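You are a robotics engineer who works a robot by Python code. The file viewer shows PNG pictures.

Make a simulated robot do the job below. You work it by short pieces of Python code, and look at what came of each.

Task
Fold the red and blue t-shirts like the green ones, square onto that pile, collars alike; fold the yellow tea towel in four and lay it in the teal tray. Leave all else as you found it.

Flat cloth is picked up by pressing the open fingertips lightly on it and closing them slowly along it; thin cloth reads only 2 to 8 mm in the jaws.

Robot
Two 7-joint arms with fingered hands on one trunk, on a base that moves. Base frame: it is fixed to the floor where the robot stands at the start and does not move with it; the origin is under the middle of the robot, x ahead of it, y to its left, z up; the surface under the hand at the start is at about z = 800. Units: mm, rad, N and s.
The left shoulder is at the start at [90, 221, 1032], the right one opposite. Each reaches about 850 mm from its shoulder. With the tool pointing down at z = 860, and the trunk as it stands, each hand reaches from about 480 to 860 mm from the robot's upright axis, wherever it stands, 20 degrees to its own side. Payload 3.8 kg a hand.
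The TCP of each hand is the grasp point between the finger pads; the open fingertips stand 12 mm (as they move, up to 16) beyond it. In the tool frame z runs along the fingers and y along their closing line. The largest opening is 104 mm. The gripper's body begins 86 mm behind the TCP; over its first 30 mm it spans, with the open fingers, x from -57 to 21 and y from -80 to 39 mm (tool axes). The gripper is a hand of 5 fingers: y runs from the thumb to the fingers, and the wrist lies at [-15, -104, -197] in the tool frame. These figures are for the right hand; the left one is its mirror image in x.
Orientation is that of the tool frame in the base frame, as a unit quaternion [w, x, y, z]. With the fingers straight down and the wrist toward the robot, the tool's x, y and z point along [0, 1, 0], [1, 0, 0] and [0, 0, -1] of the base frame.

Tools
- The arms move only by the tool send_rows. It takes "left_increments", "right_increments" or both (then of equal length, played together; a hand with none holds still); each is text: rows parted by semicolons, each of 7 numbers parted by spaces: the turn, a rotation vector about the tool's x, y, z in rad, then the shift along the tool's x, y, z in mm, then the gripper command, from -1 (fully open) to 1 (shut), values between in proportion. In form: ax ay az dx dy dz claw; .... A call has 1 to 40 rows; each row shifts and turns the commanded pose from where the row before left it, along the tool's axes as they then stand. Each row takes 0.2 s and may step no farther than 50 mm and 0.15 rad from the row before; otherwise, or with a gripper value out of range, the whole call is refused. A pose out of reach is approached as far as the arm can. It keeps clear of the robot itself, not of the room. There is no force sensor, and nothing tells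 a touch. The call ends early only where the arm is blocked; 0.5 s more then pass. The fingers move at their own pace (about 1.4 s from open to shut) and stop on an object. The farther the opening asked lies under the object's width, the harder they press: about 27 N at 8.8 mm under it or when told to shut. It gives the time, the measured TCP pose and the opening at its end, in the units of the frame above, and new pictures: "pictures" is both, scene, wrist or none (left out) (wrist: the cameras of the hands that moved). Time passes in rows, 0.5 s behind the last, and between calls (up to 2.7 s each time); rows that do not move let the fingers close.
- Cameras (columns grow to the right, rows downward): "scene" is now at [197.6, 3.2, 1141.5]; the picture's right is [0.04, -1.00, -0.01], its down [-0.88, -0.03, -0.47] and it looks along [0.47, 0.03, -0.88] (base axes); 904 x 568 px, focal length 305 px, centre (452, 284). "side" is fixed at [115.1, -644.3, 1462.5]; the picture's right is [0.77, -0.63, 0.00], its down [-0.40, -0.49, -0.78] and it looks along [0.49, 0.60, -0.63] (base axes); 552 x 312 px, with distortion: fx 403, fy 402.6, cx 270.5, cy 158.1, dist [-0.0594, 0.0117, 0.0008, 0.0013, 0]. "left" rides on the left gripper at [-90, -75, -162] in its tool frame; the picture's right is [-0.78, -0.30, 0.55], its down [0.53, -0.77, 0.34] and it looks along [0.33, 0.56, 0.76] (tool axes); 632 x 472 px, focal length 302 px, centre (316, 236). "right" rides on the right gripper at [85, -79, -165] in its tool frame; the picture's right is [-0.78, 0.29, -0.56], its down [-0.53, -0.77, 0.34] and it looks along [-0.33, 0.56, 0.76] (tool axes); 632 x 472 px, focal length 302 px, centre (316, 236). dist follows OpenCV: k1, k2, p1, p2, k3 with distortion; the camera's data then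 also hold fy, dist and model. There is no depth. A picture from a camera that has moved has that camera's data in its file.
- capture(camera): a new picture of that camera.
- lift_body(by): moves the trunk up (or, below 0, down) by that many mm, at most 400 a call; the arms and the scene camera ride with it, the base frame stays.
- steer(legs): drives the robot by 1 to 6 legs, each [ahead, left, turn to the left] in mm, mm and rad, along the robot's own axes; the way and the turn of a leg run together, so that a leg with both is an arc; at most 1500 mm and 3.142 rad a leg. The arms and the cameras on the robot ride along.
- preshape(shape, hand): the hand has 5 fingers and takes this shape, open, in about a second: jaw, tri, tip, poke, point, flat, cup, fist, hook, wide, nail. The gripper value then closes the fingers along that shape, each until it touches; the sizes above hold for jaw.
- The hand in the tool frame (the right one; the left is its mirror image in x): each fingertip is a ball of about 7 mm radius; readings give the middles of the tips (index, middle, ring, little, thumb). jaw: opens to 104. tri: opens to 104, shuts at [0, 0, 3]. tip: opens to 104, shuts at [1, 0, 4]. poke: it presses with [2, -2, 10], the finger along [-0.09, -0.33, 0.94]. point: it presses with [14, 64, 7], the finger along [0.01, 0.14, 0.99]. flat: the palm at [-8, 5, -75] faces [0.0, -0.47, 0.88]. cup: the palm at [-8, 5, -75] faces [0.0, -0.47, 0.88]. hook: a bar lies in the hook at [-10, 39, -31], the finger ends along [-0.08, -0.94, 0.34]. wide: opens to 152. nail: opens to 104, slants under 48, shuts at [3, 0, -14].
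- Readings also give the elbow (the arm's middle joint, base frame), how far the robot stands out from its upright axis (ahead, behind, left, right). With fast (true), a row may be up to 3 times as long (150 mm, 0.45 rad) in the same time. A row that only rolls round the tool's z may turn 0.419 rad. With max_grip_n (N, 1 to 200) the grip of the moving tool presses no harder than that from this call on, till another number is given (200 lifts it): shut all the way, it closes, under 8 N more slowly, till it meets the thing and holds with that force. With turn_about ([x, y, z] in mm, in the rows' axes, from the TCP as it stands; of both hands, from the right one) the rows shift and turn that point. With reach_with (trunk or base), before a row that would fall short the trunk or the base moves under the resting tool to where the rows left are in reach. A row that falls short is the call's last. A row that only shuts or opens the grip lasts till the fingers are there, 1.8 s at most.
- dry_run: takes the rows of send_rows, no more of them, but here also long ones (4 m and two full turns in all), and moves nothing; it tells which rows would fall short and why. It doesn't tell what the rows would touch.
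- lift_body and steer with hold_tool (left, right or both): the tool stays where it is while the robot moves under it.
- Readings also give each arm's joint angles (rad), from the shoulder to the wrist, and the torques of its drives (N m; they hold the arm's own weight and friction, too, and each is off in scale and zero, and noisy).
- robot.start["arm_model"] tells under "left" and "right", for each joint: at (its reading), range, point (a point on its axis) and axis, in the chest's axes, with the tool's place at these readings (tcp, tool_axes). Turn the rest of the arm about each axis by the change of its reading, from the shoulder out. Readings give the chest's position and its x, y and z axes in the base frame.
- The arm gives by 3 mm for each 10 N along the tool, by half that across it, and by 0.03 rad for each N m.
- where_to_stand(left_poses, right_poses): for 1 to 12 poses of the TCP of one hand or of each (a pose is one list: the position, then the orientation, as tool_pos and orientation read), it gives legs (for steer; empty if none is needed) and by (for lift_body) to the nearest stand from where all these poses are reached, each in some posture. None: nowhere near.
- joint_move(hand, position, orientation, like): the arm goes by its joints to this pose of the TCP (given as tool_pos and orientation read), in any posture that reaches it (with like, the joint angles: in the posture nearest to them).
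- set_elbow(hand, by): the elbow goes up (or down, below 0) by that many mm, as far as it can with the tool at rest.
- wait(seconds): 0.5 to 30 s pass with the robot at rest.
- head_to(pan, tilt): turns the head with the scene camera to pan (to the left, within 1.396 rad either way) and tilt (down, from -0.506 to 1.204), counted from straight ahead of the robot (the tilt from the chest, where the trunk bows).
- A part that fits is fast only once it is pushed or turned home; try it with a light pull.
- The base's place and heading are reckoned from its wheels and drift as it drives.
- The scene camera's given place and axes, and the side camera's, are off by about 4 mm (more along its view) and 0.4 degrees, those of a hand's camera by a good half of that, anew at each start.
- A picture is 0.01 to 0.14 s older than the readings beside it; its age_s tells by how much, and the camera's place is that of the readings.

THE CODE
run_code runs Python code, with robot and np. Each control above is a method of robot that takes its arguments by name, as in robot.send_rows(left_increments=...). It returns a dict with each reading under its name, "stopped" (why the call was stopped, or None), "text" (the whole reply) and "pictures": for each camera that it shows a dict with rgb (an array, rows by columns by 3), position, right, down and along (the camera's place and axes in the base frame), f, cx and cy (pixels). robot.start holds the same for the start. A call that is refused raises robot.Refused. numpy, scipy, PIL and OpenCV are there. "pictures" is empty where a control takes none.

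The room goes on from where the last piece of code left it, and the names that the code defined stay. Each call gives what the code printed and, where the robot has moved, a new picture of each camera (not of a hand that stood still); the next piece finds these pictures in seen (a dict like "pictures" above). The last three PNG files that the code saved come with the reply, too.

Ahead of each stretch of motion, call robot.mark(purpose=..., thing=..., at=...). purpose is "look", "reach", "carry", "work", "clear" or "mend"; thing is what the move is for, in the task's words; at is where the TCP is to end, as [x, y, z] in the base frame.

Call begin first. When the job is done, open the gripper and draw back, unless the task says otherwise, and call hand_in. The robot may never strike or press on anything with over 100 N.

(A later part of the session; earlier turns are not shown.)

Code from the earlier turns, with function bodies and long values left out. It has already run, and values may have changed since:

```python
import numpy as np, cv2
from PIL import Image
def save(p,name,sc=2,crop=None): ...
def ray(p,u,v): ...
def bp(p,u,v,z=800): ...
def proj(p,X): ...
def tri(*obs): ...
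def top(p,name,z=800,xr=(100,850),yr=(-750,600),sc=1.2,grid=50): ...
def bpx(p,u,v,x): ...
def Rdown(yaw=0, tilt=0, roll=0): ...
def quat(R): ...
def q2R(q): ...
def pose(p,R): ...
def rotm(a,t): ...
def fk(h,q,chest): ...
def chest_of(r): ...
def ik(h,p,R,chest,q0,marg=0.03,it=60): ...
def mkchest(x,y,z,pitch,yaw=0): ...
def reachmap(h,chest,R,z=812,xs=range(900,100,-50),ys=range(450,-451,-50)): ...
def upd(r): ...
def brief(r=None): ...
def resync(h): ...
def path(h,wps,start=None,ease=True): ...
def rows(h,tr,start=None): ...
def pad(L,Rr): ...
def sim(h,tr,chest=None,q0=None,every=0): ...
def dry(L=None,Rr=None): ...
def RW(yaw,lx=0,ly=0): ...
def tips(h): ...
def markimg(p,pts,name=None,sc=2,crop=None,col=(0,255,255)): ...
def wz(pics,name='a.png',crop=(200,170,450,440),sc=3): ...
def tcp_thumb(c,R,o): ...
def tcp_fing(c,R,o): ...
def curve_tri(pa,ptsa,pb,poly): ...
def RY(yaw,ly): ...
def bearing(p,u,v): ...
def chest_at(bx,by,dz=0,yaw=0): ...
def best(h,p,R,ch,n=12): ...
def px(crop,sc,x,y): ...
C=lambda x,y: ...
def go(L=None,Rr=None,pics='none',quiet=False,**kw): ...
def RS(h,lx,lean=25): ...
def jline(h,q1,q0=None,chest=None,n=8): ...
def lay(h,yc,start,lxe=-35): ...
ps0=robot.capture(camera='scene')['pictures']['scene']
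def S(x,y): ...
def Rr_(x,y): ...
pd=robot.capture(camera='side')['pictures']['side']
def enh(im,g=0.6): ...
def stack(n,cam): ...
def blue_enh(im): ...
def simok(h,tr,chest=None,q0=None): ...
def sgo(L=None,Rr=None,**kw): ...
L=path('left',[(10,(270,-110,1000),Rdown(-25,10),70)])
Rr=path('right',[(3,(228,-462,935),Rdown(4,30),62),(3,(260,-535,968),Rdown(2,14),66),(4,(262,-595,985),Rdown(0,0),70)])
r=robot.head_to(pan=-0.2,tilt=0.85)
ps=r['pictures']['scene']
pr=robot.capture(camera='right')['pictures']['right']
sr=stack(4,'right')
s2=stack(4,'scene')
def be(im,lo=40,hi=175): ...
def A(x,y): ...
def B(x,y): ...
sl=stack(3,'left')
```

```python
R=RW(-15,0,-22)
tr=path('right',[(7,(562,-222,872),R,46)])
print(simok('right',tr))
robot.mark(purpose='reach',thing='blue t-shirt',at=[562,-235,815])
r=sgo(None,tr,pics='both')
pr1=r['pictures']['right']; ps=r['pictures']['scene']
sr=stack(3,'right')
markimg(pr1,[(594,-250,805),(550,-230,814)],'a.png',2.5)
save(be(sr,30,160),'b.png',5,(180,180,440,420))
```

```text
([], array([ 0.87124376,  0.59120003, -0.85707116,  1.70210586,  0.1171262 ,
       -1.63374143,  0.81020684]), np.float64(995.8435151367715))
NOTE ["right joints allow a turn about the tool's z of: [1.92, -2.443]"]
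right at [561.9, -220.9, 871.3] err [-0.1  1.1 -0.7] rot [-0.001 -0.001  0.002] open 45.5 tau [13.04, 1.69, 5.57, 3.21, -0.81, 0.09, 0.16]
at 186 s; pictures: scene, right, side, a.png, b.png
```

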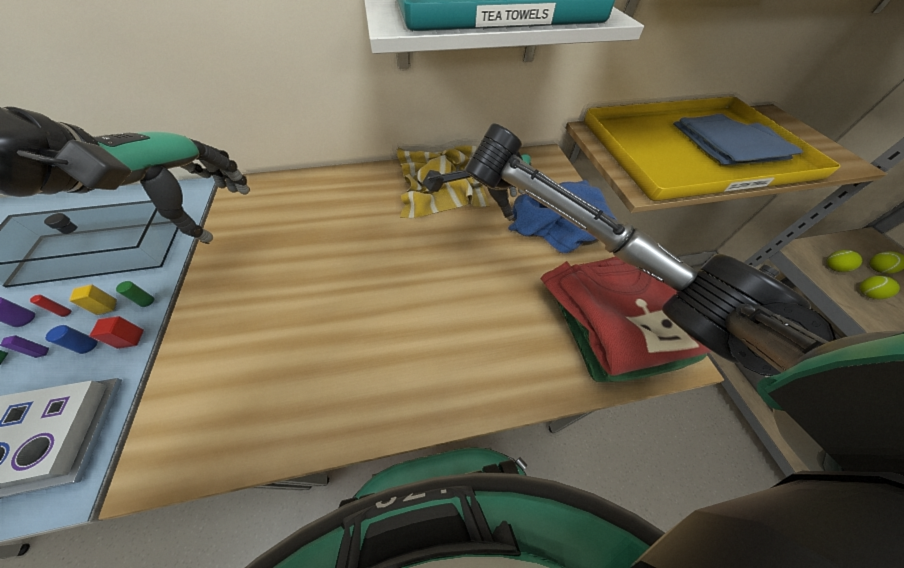

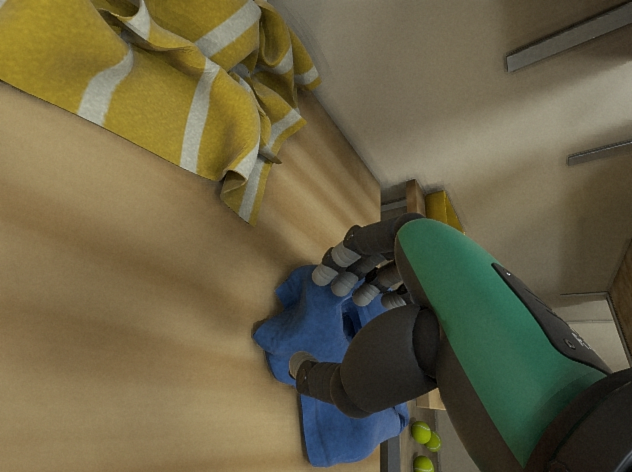

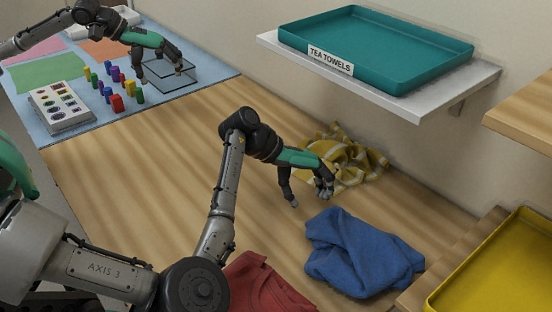

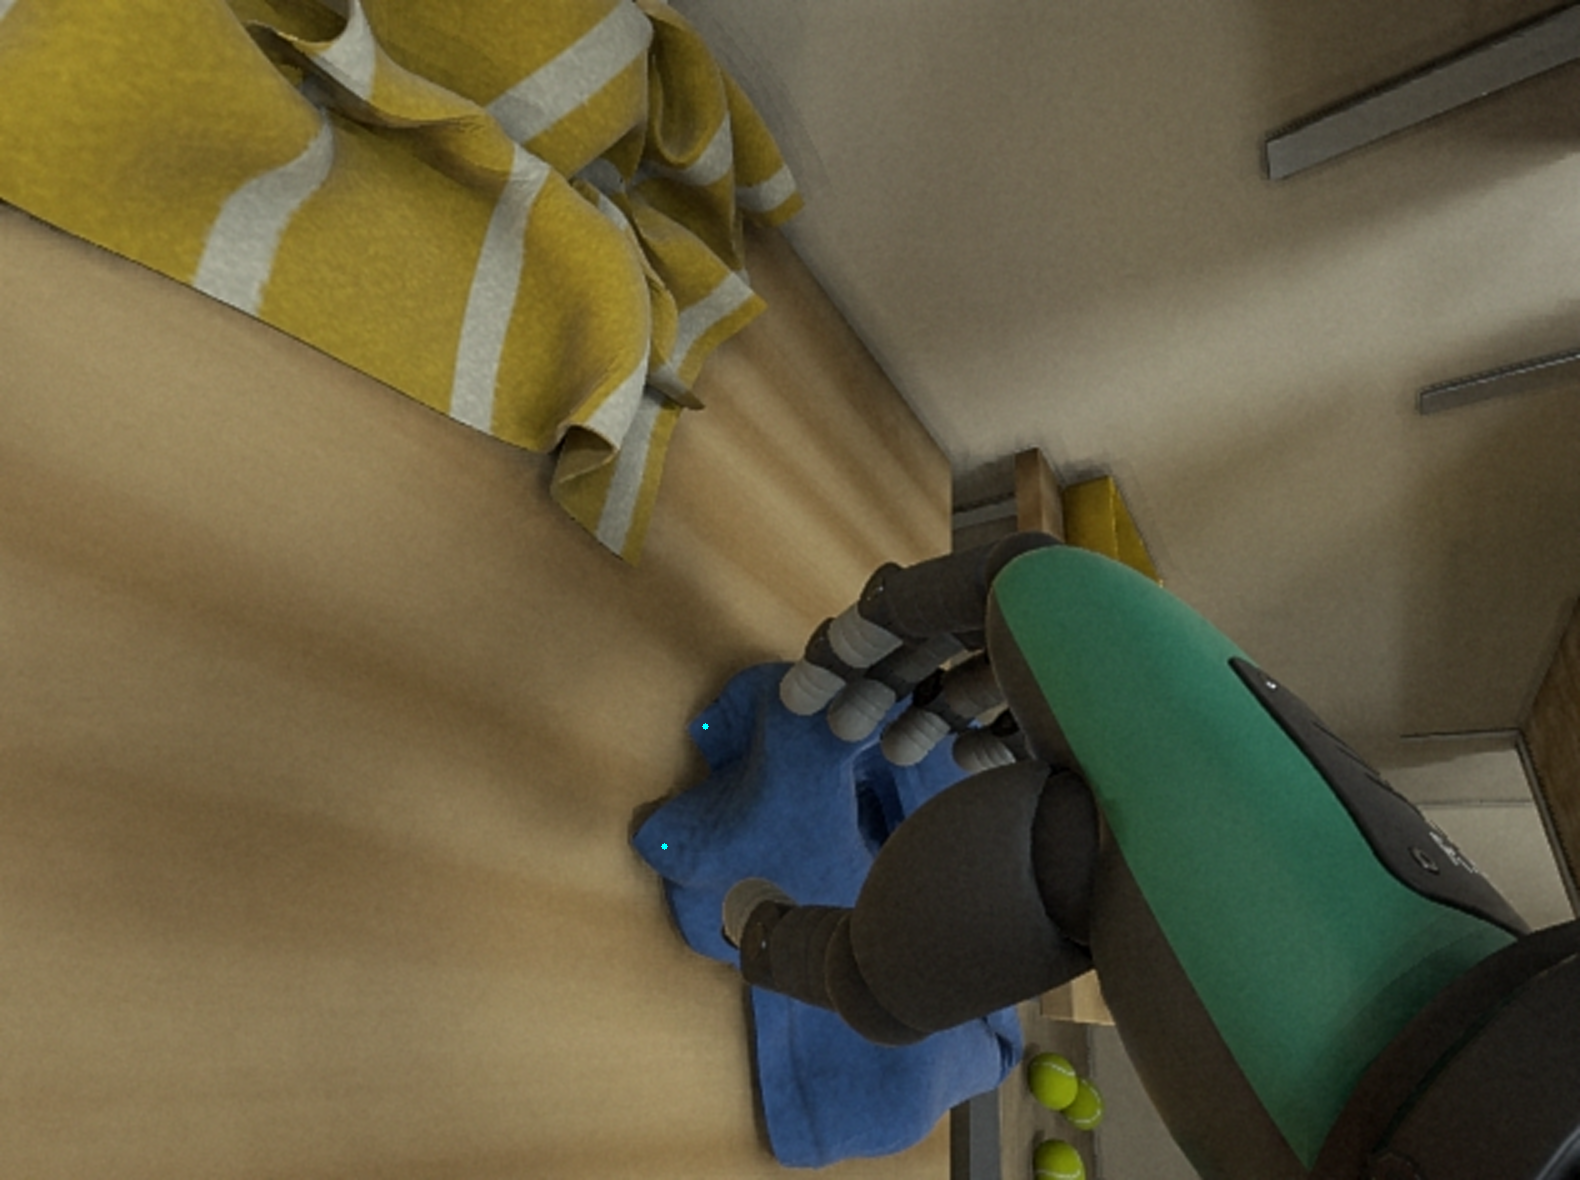

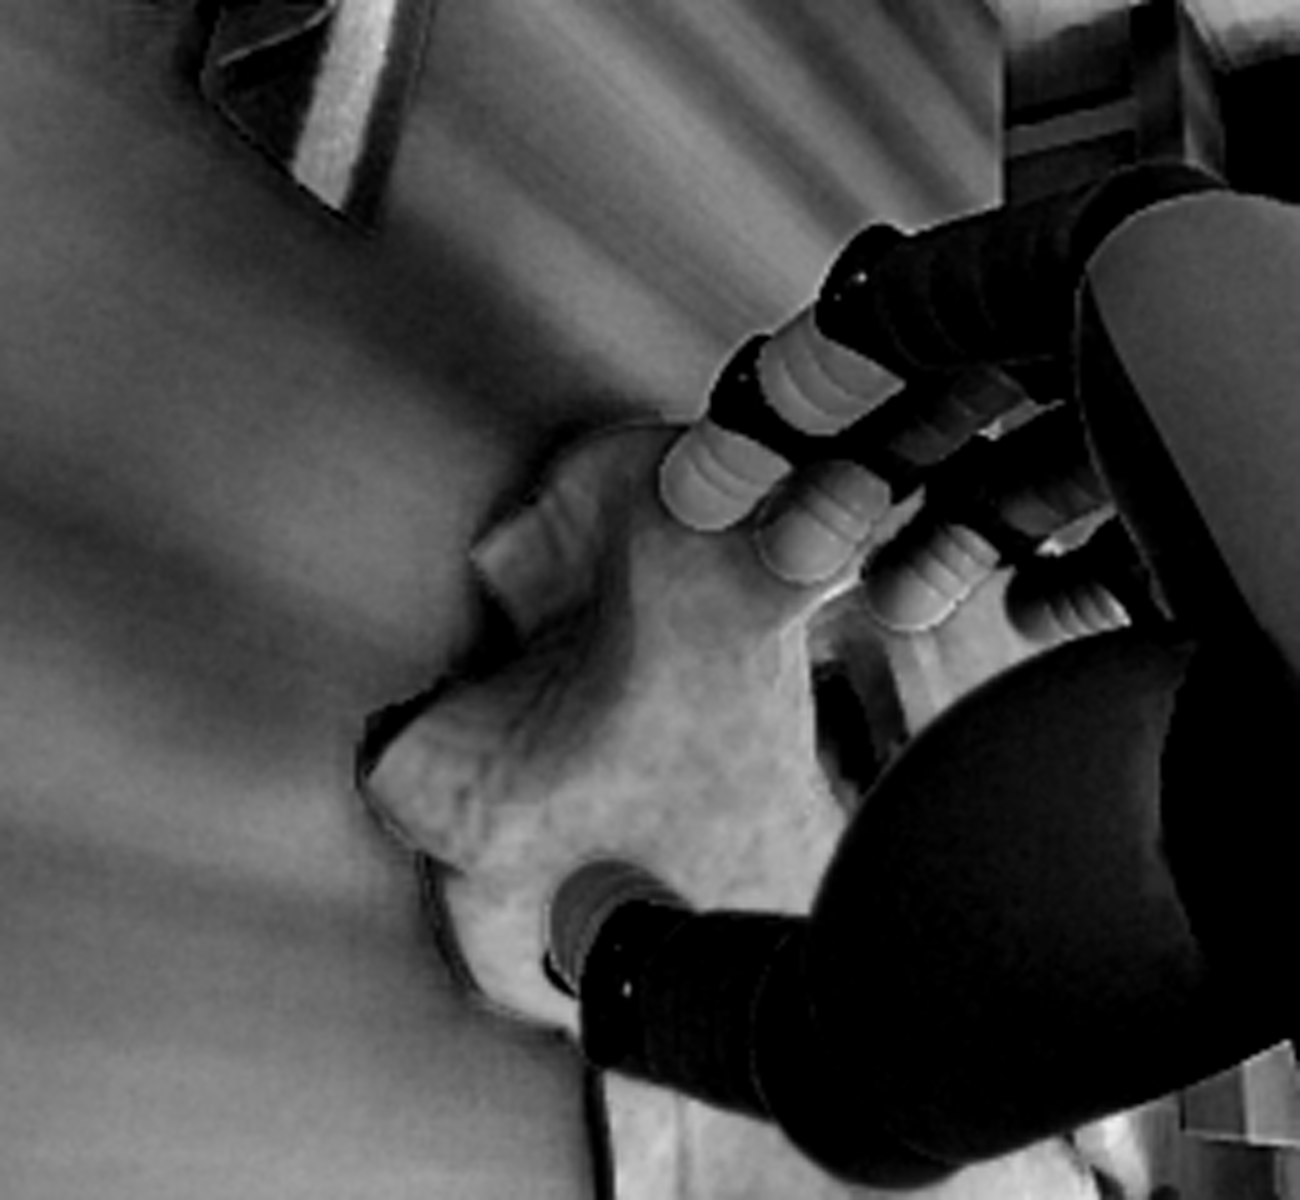

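```python
def C(x,y): return (pr1,180+x/5-0.5+7,180+y/5-0.5)
print('corner',tri(A(262,215),C(472,555)),tri(A(262,215),C(472,555),B(112,490)))
print('seam at stitch',tri(A(335,160),C(545,485)))
print('pleat',tri(A(88,345),C(368,785)))
print('lobe top',tri(A(480,92),C(655,428)))
for q in (C(472,555),C(545,485),C(520,630),C(600,440)): print([bp(*q,z).round() for z in (803,812,822,835)])
print(tips('right').round())
im=top(pr1,None,808,(500,660),(-330,-190),6,20); im2=top(pr,None,808,(500,660),(-330,-190),6,20)
Image.fromarray(enh(np.hstack([im,im2]),0.7)).save('a.png')
```

```text
corner (array([ 595.4, -254.5,  799.7]), [array([ 0.1, -0.1]), array([-0.1,  0.1])]) (array([ 593.9, -250. ,  804.8]), [array([-1.5, -2.2]), array([ 0.7, -0.4]), array([1.4, 0.6])])
seam at stitch (array([ 608.8, -259.9,  809.8]), [array([ 0.2, -0.3]), array([-0.3,  0.5])])
pleat (array([ 552.8, -236. ,  802.9]), [array([-0.3,  0.3]), array([ 0.4, -0.5])])
lobe top (array([ 626.9, -275.3,  823.8]), [array([-1.3,  1.8]), array([ 1.7, -2.6])])
[array([ 594., -251.,  803.]), array([ 590., -241.,  812.]), array([ 586., -231.,  822.]), array([ 580., -217.,  835.])]
[array([ 613., -268.,  803.]), array([ 608., -258.,  812.]), array([ 603., -246.,  822.]), array([ 595., -231.,  835.])]
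[array([ 585., -266.,  803.]), array([ 581., -256.,  812.]), array([ 578., -244.,  822.]), array([ 572., -229.,  835.])]
[array([ 628., -283.,  803.]), array([ 622., -272.,  812.]), array([ 616., -259.,  822.]), array([ 608., -243.,  835.])]
[[ 593. -225.  869.]
 [ 588. -240.  875.]
 [ 585. -254.  885.]
 [ 582. -262.  901.]
 [ 533. -215.  866.]]
at 186 s; pictures: a.png
```

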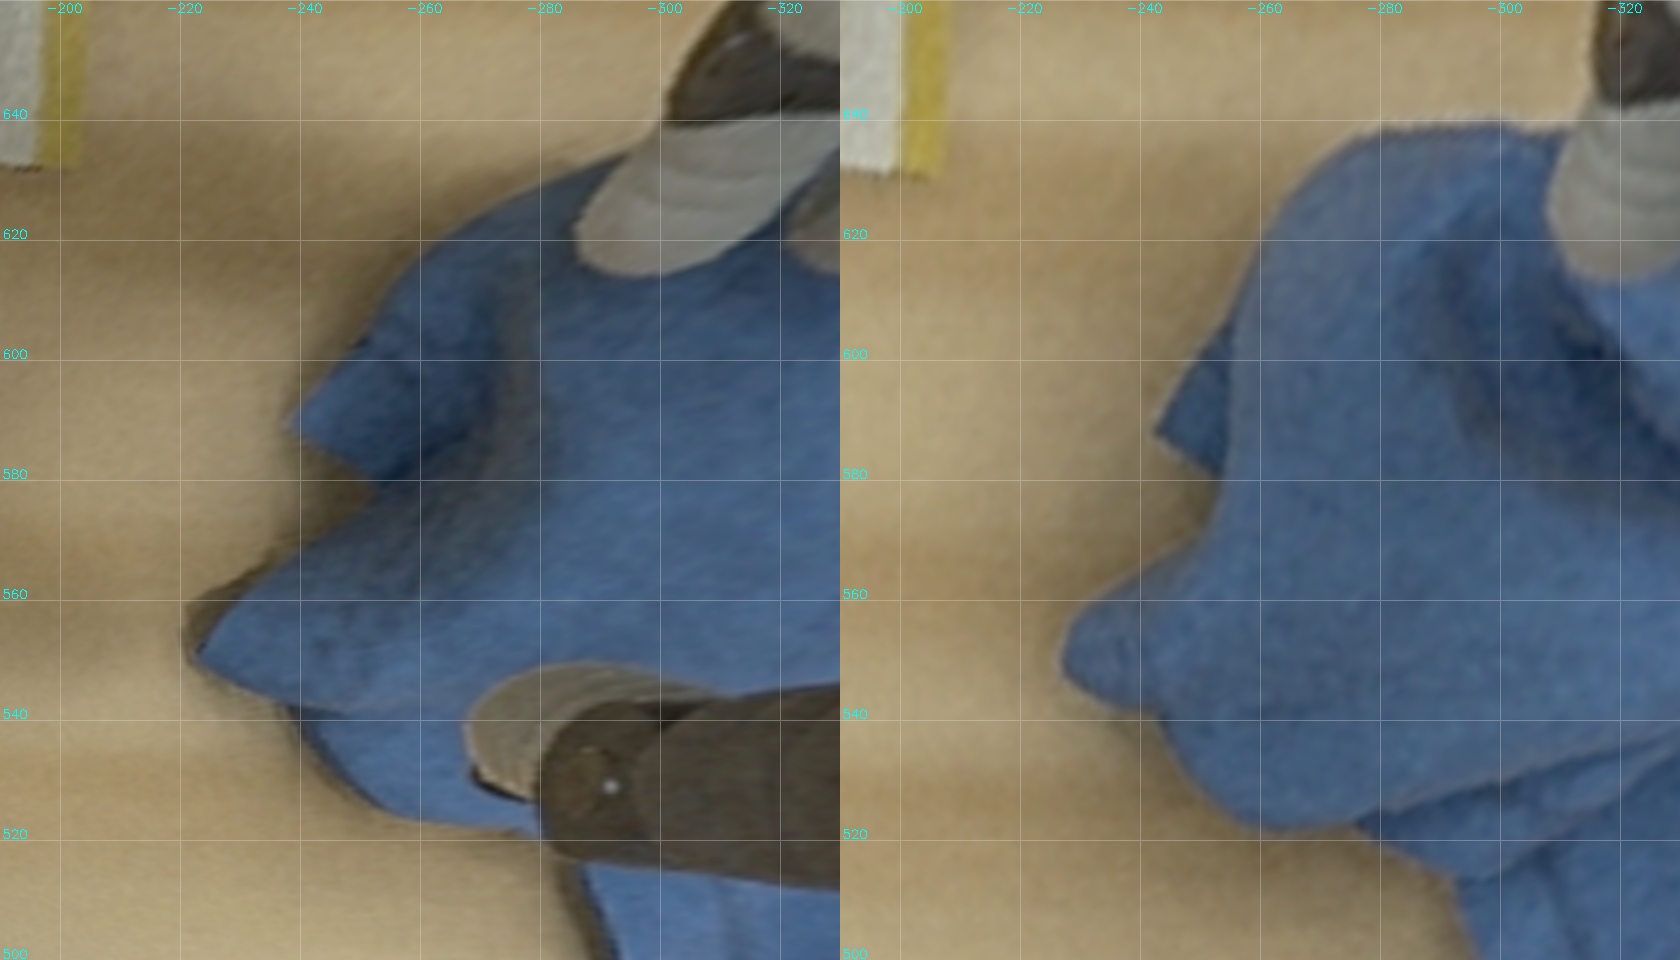

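```python
R=RW(0,0,-28); o=52
c=np.array([580,-257,812.])
p0=tcp_thumb(c+[0,16,30],R,o); p1=tcp_thumb(c,R,o)
tr=path('right',[(4,p0,R,o),(3,p1,R,o)])
for k,oo in enumerate([45,38,31,24,17,10,4,0]):
    tr.append([tcp_thumb(c+[12*(k+1)/8,0,0],R,oo),R,oo])
tr+=[tr[-1]]*2
print(p1,tr[-1][0])
robot.mark(purpose='reach',thing='blue t-shirt',at=[float(v) for v in tr[-1][0]])
r=sgo(None,tr,pics='both',max_grip_n=14)
pr=r['pictures']['right']; ps=r['pictures']['scene']
save(enh(pr['rgb'],0.7),'a.png',4,(180,180,460,420))
print(tips('right').round())
```

```text
[ 613.5        -255.73242678  814.3839585 ] [ 599.5        -255.73242678  814.3839585 ]
NOTE ["right joints allow a turn about the tool's z of: [1.571, -1.571]"]
right at [599.9, -254.6, 816.9] err [0.4 1.1 2.5] rot [ 0.    -0.003 -0.002] open 10.4 tau [10.61, 3.9, 4.61, 2.29, -0.17, -0.22, 0.18]
[[ 612. -251.  812.]
 [ 610. -266.  819.]
 [ 607. -280.  830.]
 [ 610. -285.  847.]
 [ 598. -254.  816.]]
at 191 s; pictures: scene, right, side, a.png
```

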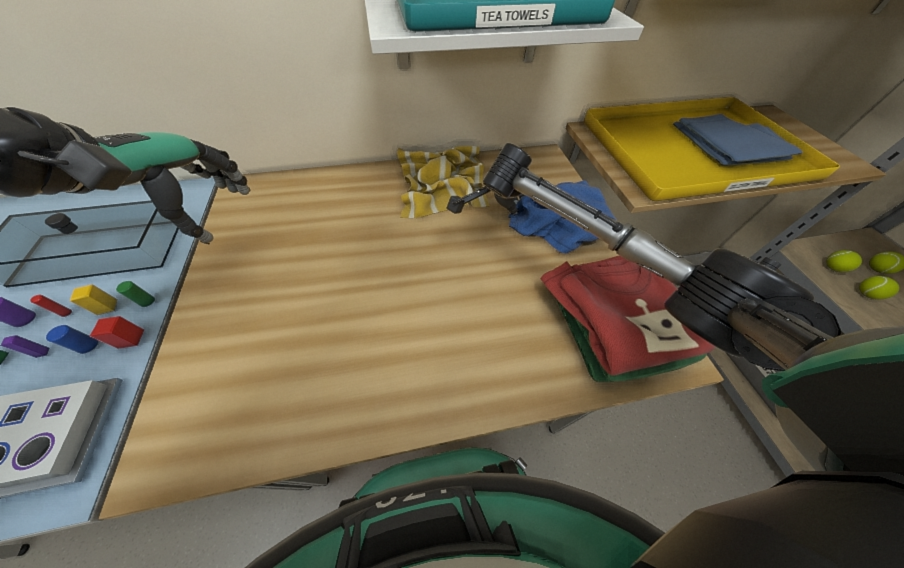

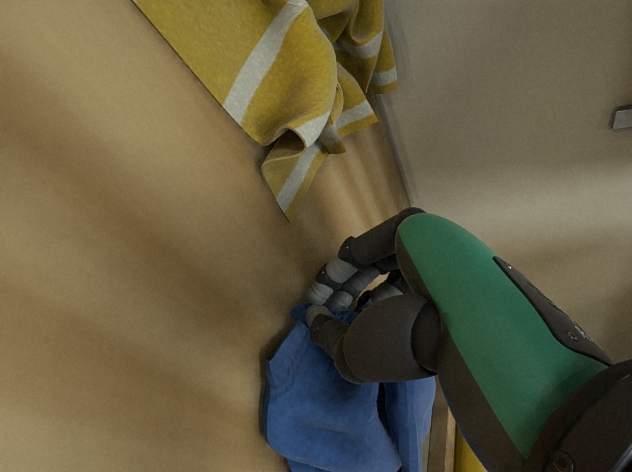

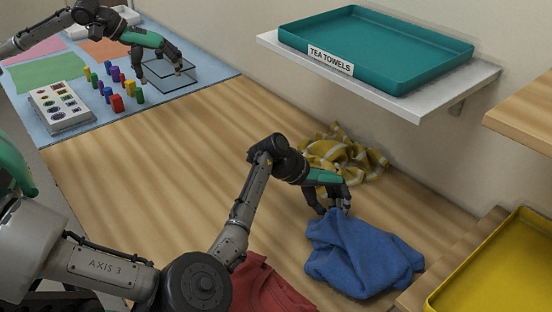

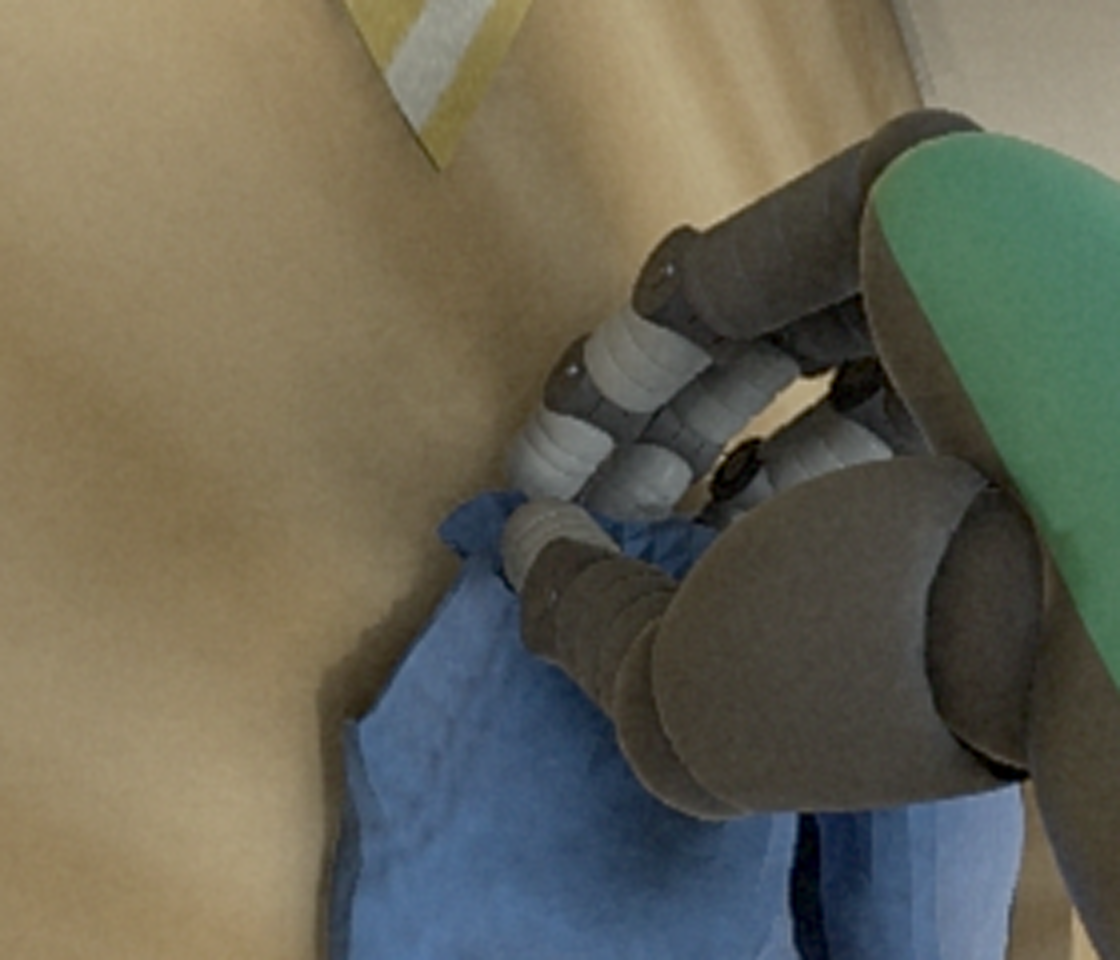

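```python
tr=path('right',[(4,(575,-225,870),RW(0,5,-22),0),(5,(510,-150,980),RW(8,20,-10),0),(6,(480,-50,1160),RW(18,45,0),0),(7,(480,0,1380),Rdown(25,75),0)])
sim('right',tr,every=2); print(rows('right',tr)[1]); dry(None,tr)
```

```text
0 [ 595. -250.  826.] [ 0.88  0.62 -0.9   1.52  0.19 -1.35  0.56] elb [ 212. -358. 1001.] wr [ 487. -176. 1007.]
2 [ 583. -235.  854.] [ 0.86  0.66 -0.86  1.66  0.21 -1.4   0.61] elb [ 205. -368. 1002.] wr [ 466. -170. 1033.]
4 [ 564. -213.  888.] [ 0.83  0.71 -0.82  1.83  0.23 -1.43  0.65] elb [ 194. -382. 1005.] wr [ 434. -164. 1063.]
6 [ 534. -183.  931.] [ 0.79  0.78 -0.78  2.05  0.25 -1.45  0.71] elb [ 181. -397. 1008.] wr [ 386. -155. 1097.]
8 [ 510. -150.  980.] [ 0.79  0.79 -0.74  2.22  0.27 -1.48  0.74] elb [ 180. -401. 1012.] wr [ 347. -145. 1133.]
10 [ 496. -115. 1035.] [ 0.85  0.76 -0.74  2.33  0.22 -1.5   0.74] elb [ 192. -394. 1015.] wr [ 313. -126. 1164.]
12 [ 485.  -78. 1097.] [ 0.94  0.68 -0.75  2.4   0.18 -1.53  0.72] elb [ 216. -376. 1023.] wr [ 287. -107. 1199.]
14 [ 480.  -50. 1160.] [ 1.05  0.62 -0.74  2.41  0.18 -1.5   0.68] elb [ 239. -359. 1037.] wr [ 273.  -97. 1233.]
16 [ 480.  -31. 1222.] [ 1.1   0.57 -0.68  2.39  0.18 -1.41  0.7 ] elb [ 252. -348. 1046.] wr [ 271.  -99. 1261.]
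18 [ 480.  -14. 1284.] [ 1.16  0.51 -0.63  2.35  0.18 -1.29  0.72] elb [ 264. -334. 1056.] wr [ 274. -101. 1289.]
20 [ 480.   -3. 1348.] [ 1.21  0.45 -0.58  2.28  0.16 -1.15  0.74] elb [ 276. -319. 1068.] wr [ 283. -103. 1316.]
right sim bad [] min elbow z 1001 q end [ 1.24  0.42 -0.56  2.23  0.16 -1.07  0.75]
[np.float64(36.42192398983819), np.float64(0.09223067467724472)]
right 22 max step [36.422  0.092]
every row is in reach
right fingertips at the last pose, as now bent (base frame): [[484.0, 9.0, 1391.0], [491.0, -6.0, 1389.0], [495.0, -23.0, 1388.0], [490.0, -40.0, 1392.0], [480.0, 2.0, 1378.0]]
at 191 s; pictures: scene, side
```

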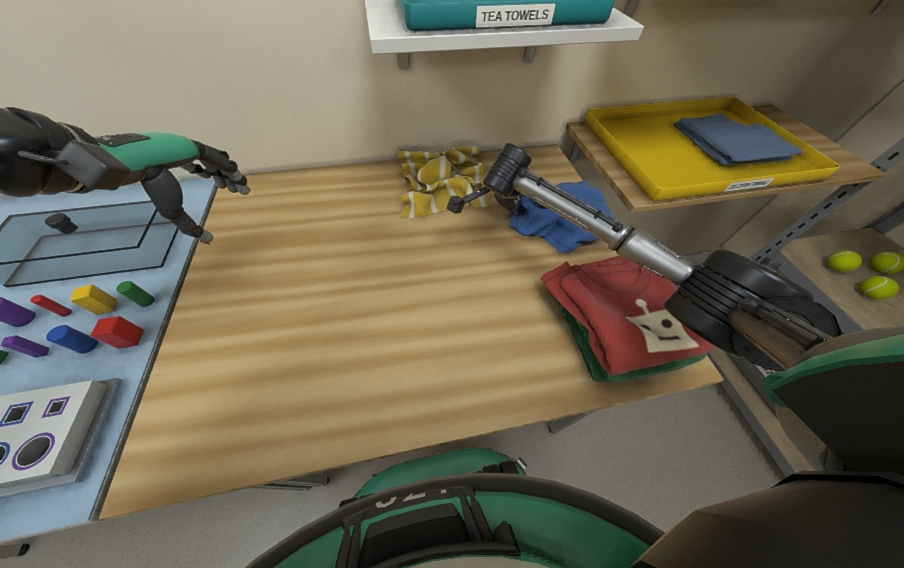

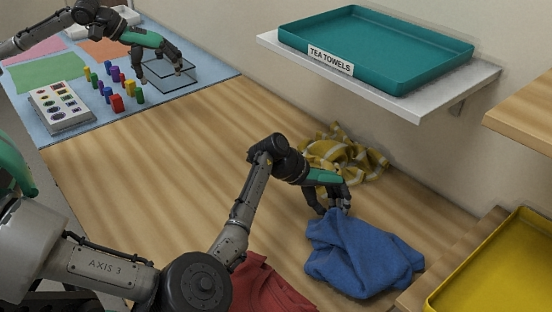

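```python
robot.mark(purpose='work',thing='blue t-shirt',at=[480,0,1380])
r=sgo(None,tr[:13],pics='both')
ps=r['pictures']['scene']; pr=r['pictures']['right']
rest=tr[13:]
```

```text
NOTE ["right joints allow a turn about the tool's z of: [1.396, -4.189]"]
right at [484.7, -77.2, 1097.2] err [ 0.2  0.7 -0.1] rot [-0.003  0.004 -0.005] open 2.2 tau [9.86, 1.91, 5.65, 1.69, -0.91, 0.6, 0.22]
at 194 s; pictures: scene, right, side
```

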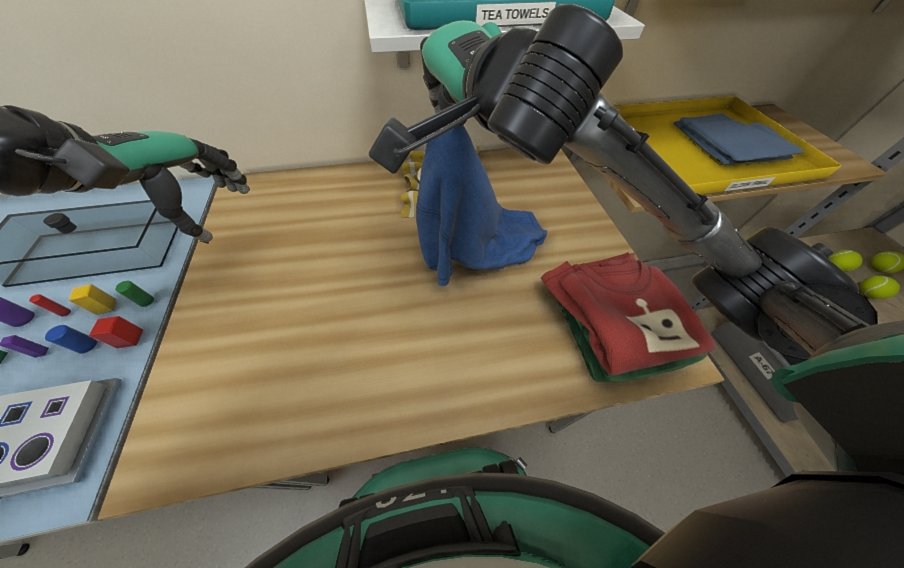

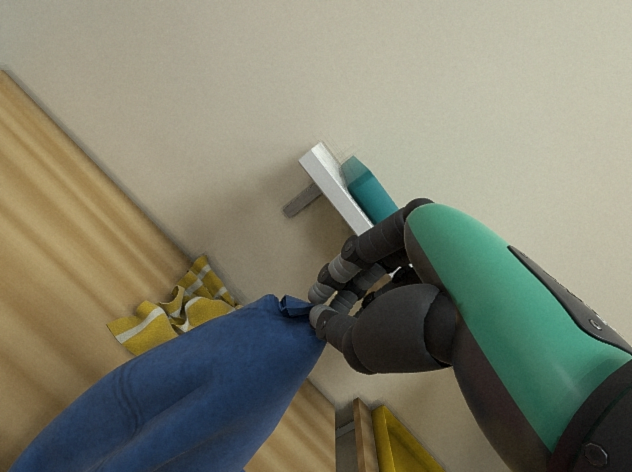

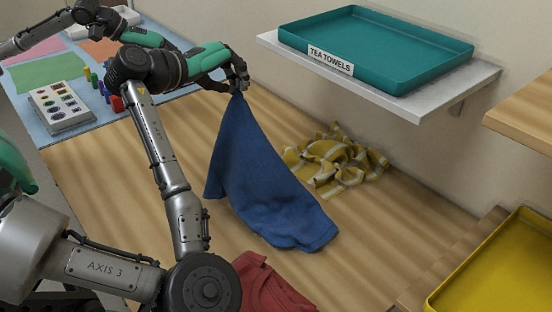

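```python
pd=robot.capture(camera='side')['pictures']['side']
sd=stack(4,'side'); s2=stack(4,'scene'); sr=stack(2,'right')
Image.fromarray(np.hstack([cv2.resize(be(s2,30,170)[110:300,400:560],None,fx=5,fy=5,interpolation=cv2.INTER_CUBIC),cv2.resize(be(sd,30,170)[75:265,190:350],None,fx=5,fy=5,interpolation=cv2.INTER_CUBIC)])).save('a.png')
save(enh(sr,0.7),'b.png',4,(60,240,400,472))
print(tri((ps,443,285),(pd,204,196)))
print(tips('right').round())
```

```text
(array([407.3, -57.6, 840.5]), [array([0.3, 1. ]), array([ 0.5, -0.7])])
[[ 492.  -70. 1098.]
 [ 494.  -86. 1101.]
 [ 492. -104. 1103.]
 [ 488. -116. 1119.]
 [ 481.  -79. 1093.]]
at 196 s; pictures: a.png, b.png
```

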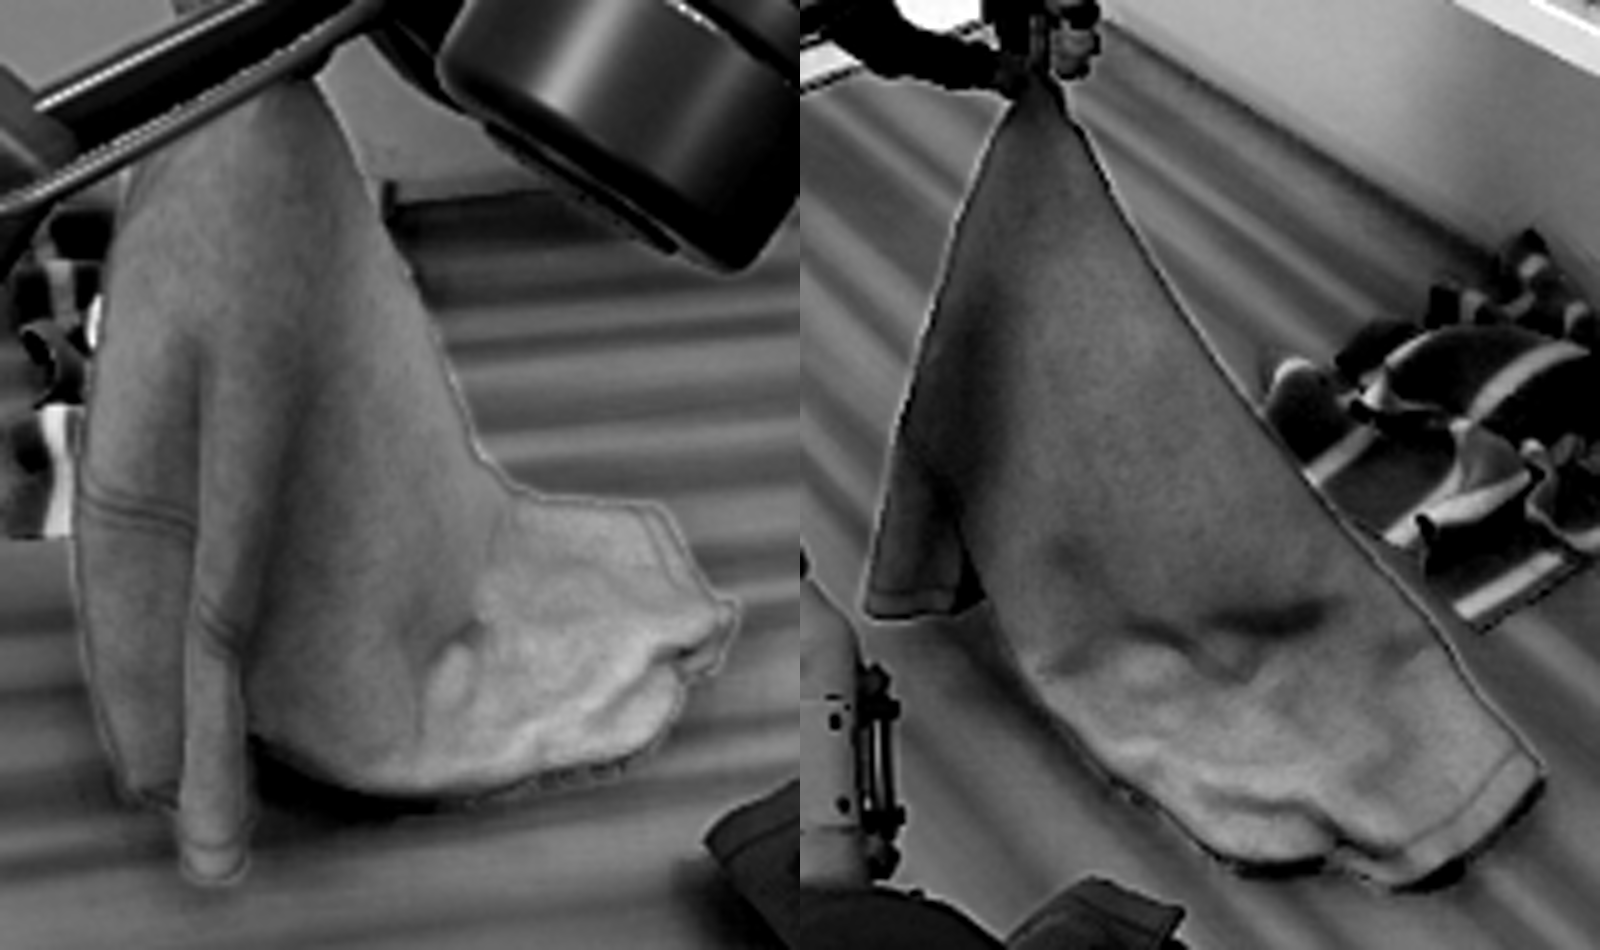

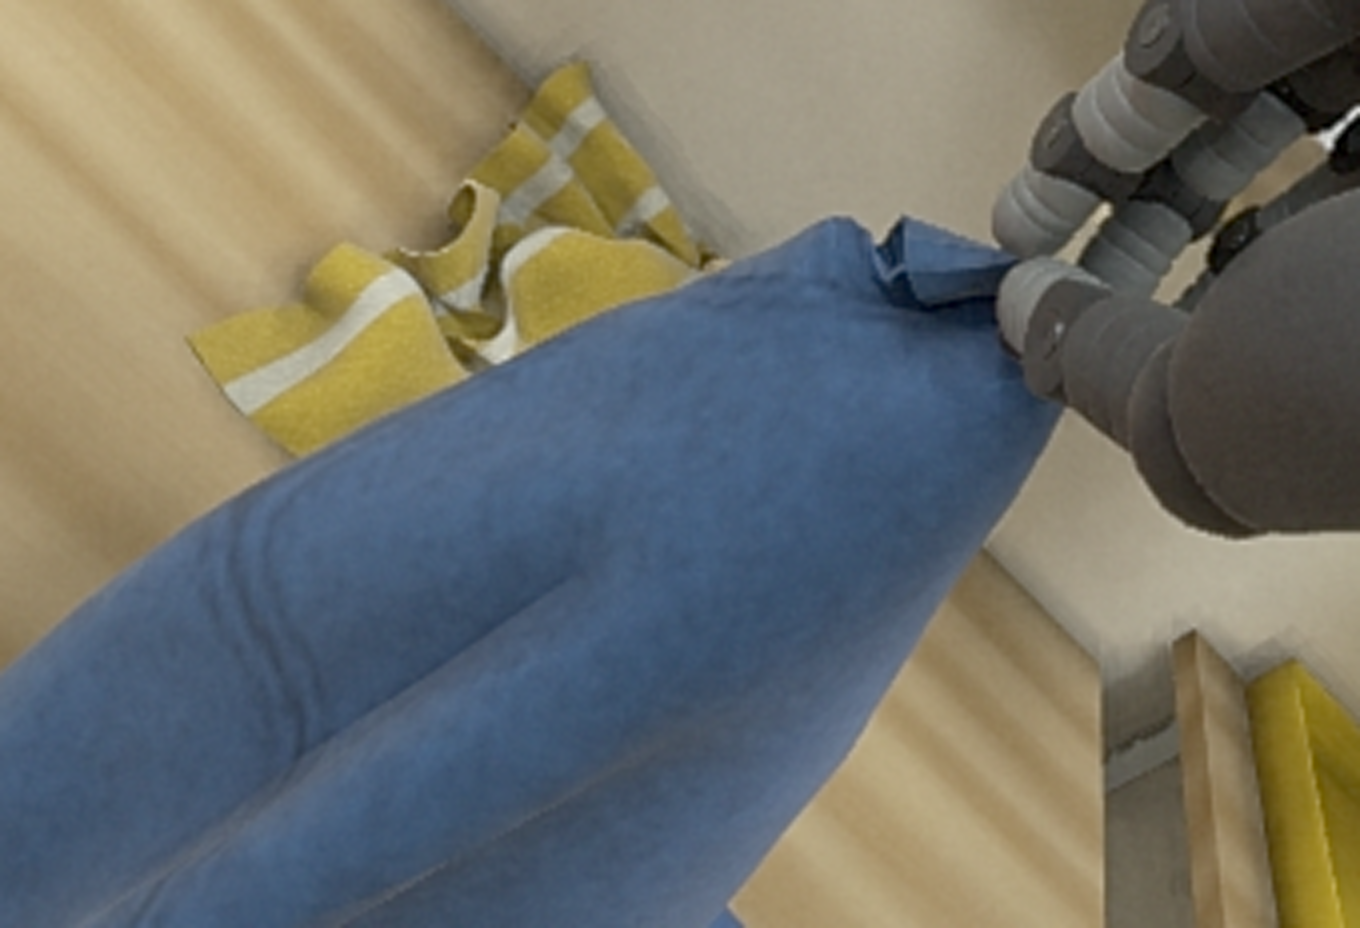

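```python
def S(x,y): return (ps,400+x/5-0.5,110+y/5-0.5)
def D(x,y): return (pd,190+(x-800)/5-0.5,75+y/5-0.5)
def Q(x,y): return (pr,60+x/4-0.5+7,240+y/4-0.5)
G=np.array([486,-78,1095.])
def rep(n,*a):
    X,e=tri(*a); print(n,X,'d',round(np.linalg.norm(X-G)),np.round(e,1).tolist()); return X
rep('cuff near',S(215,880),D(868,615))
rep('armhole near',S(205,615),D(905,430))
rep('armhole near',S(205,615),Q(150,900))
rep('armhole left',S(88,495),Q(235,505))
rep('armhole valley',S(193,528),Q(305,740))
rep('far corner',S(665,505),D(1540,770))
rep('far corner2',S(735,600),D(1400,885))
for a in (S(665,505),S(735,600),S(655,740),S(400,795),S(130,795)): print(bp(*a,805).round())
for a in (D(1540,770),D(1400,885),D(1270,865),D(1040,680)): print(bp(*a,805).round())
pl=robot.capture(camera='left')['pictures']['left']; save(enh(pl['rgb'],.7),'a.png',2)
```

```text
cuff near [406.1 -57.  838.1] d 270 [[0.6, 1.9], [0.9, -1.3]]
armhole near [435.5 -60.8 936. ] d 168 [[1.6, 4.6], [1.5, -3.2]]
armhole near [444.4 -59.1 936.9] d 165 [[-0.4, 0.2], [1.3, 0.1]]
armhole left [486.2 -27.8 954.2] d 149 [[-0.8, 0.4], [2.1, 0.8]]
armhole valley [458.4 -58.3 961.1] d 138 [[-0.2, 0.2], [0.8, 0.0]]
far corner [ 584.9 -296.1  818.1] d 366 [[0.5, 1.7], [0.8, -1.7]]
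far corner2 [ 505.2 -300.6  823.9] d 351 [[2.1, 6.0], [3.1, -6.0]]
[ 604. -305.  805.]
[ 540. -315.  805.]
[ 469. -252.  805.]
[ 460. -141.  805.]
[479. -35. 805.]
[ 590. -291.  805.]
[ 501. -297.  805.]
[ 467. -256.  805.]
[ 455. -113.  805.]
at 196 s; pictures: a.png
```

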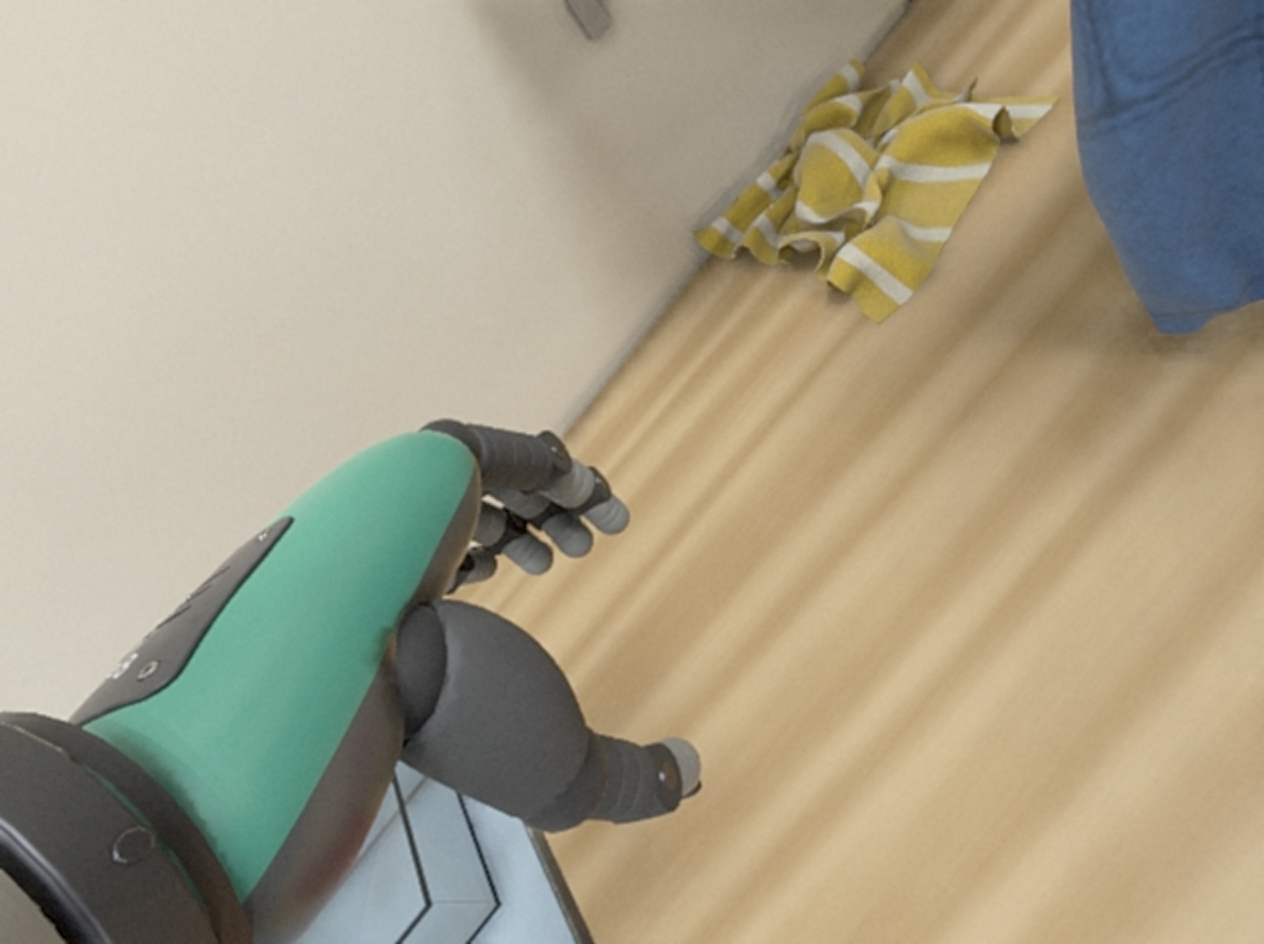

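```python
tr=path('right',[(5,(478,-30,1230),RW(20,52,0),0),(7,(470,10,1410),Rdown(25,68),0)])
robot.mark(purpose='work',thing='blue t-shirt',at=[470,10,1410])
r=sgo(None,tr,pics='none')
r=robot.head_to(pan=0.0,tilt=0.42); upd(r)
ps=r['pictures']['scene']
pd=robot.capture(camera='side')['pictures']['side']; pl=robot.capture(camera='left')['pictures']['left']; pr=robot.capture(camera='right')['pictures']['right']
s2=stack(3,'scene'); sd=stack(3,'side')
save(enh(s2,0.7),'a.png',2.6,(330,0,600,480)); save(enh(sd,0.7),'b.png',4,(130,0,380,260)); save(enh(pl['rgb'],.7),'c.png',2)
```

```text
NOTE ["right joints allow a turn about the tool's z of: [1.396, -3.84]"]
right at [471.0, 11.7, 1409.5] err [ 1.   1.7 -0.5] rot [-0.004  0.003  0.002] open 1.5 tau [12.43, -0.68, 4.54, -0.18, -0.72, 0.75, 0.19]
at 201 s; pictures: scene, right, side, a.png, b.png, c.png
```

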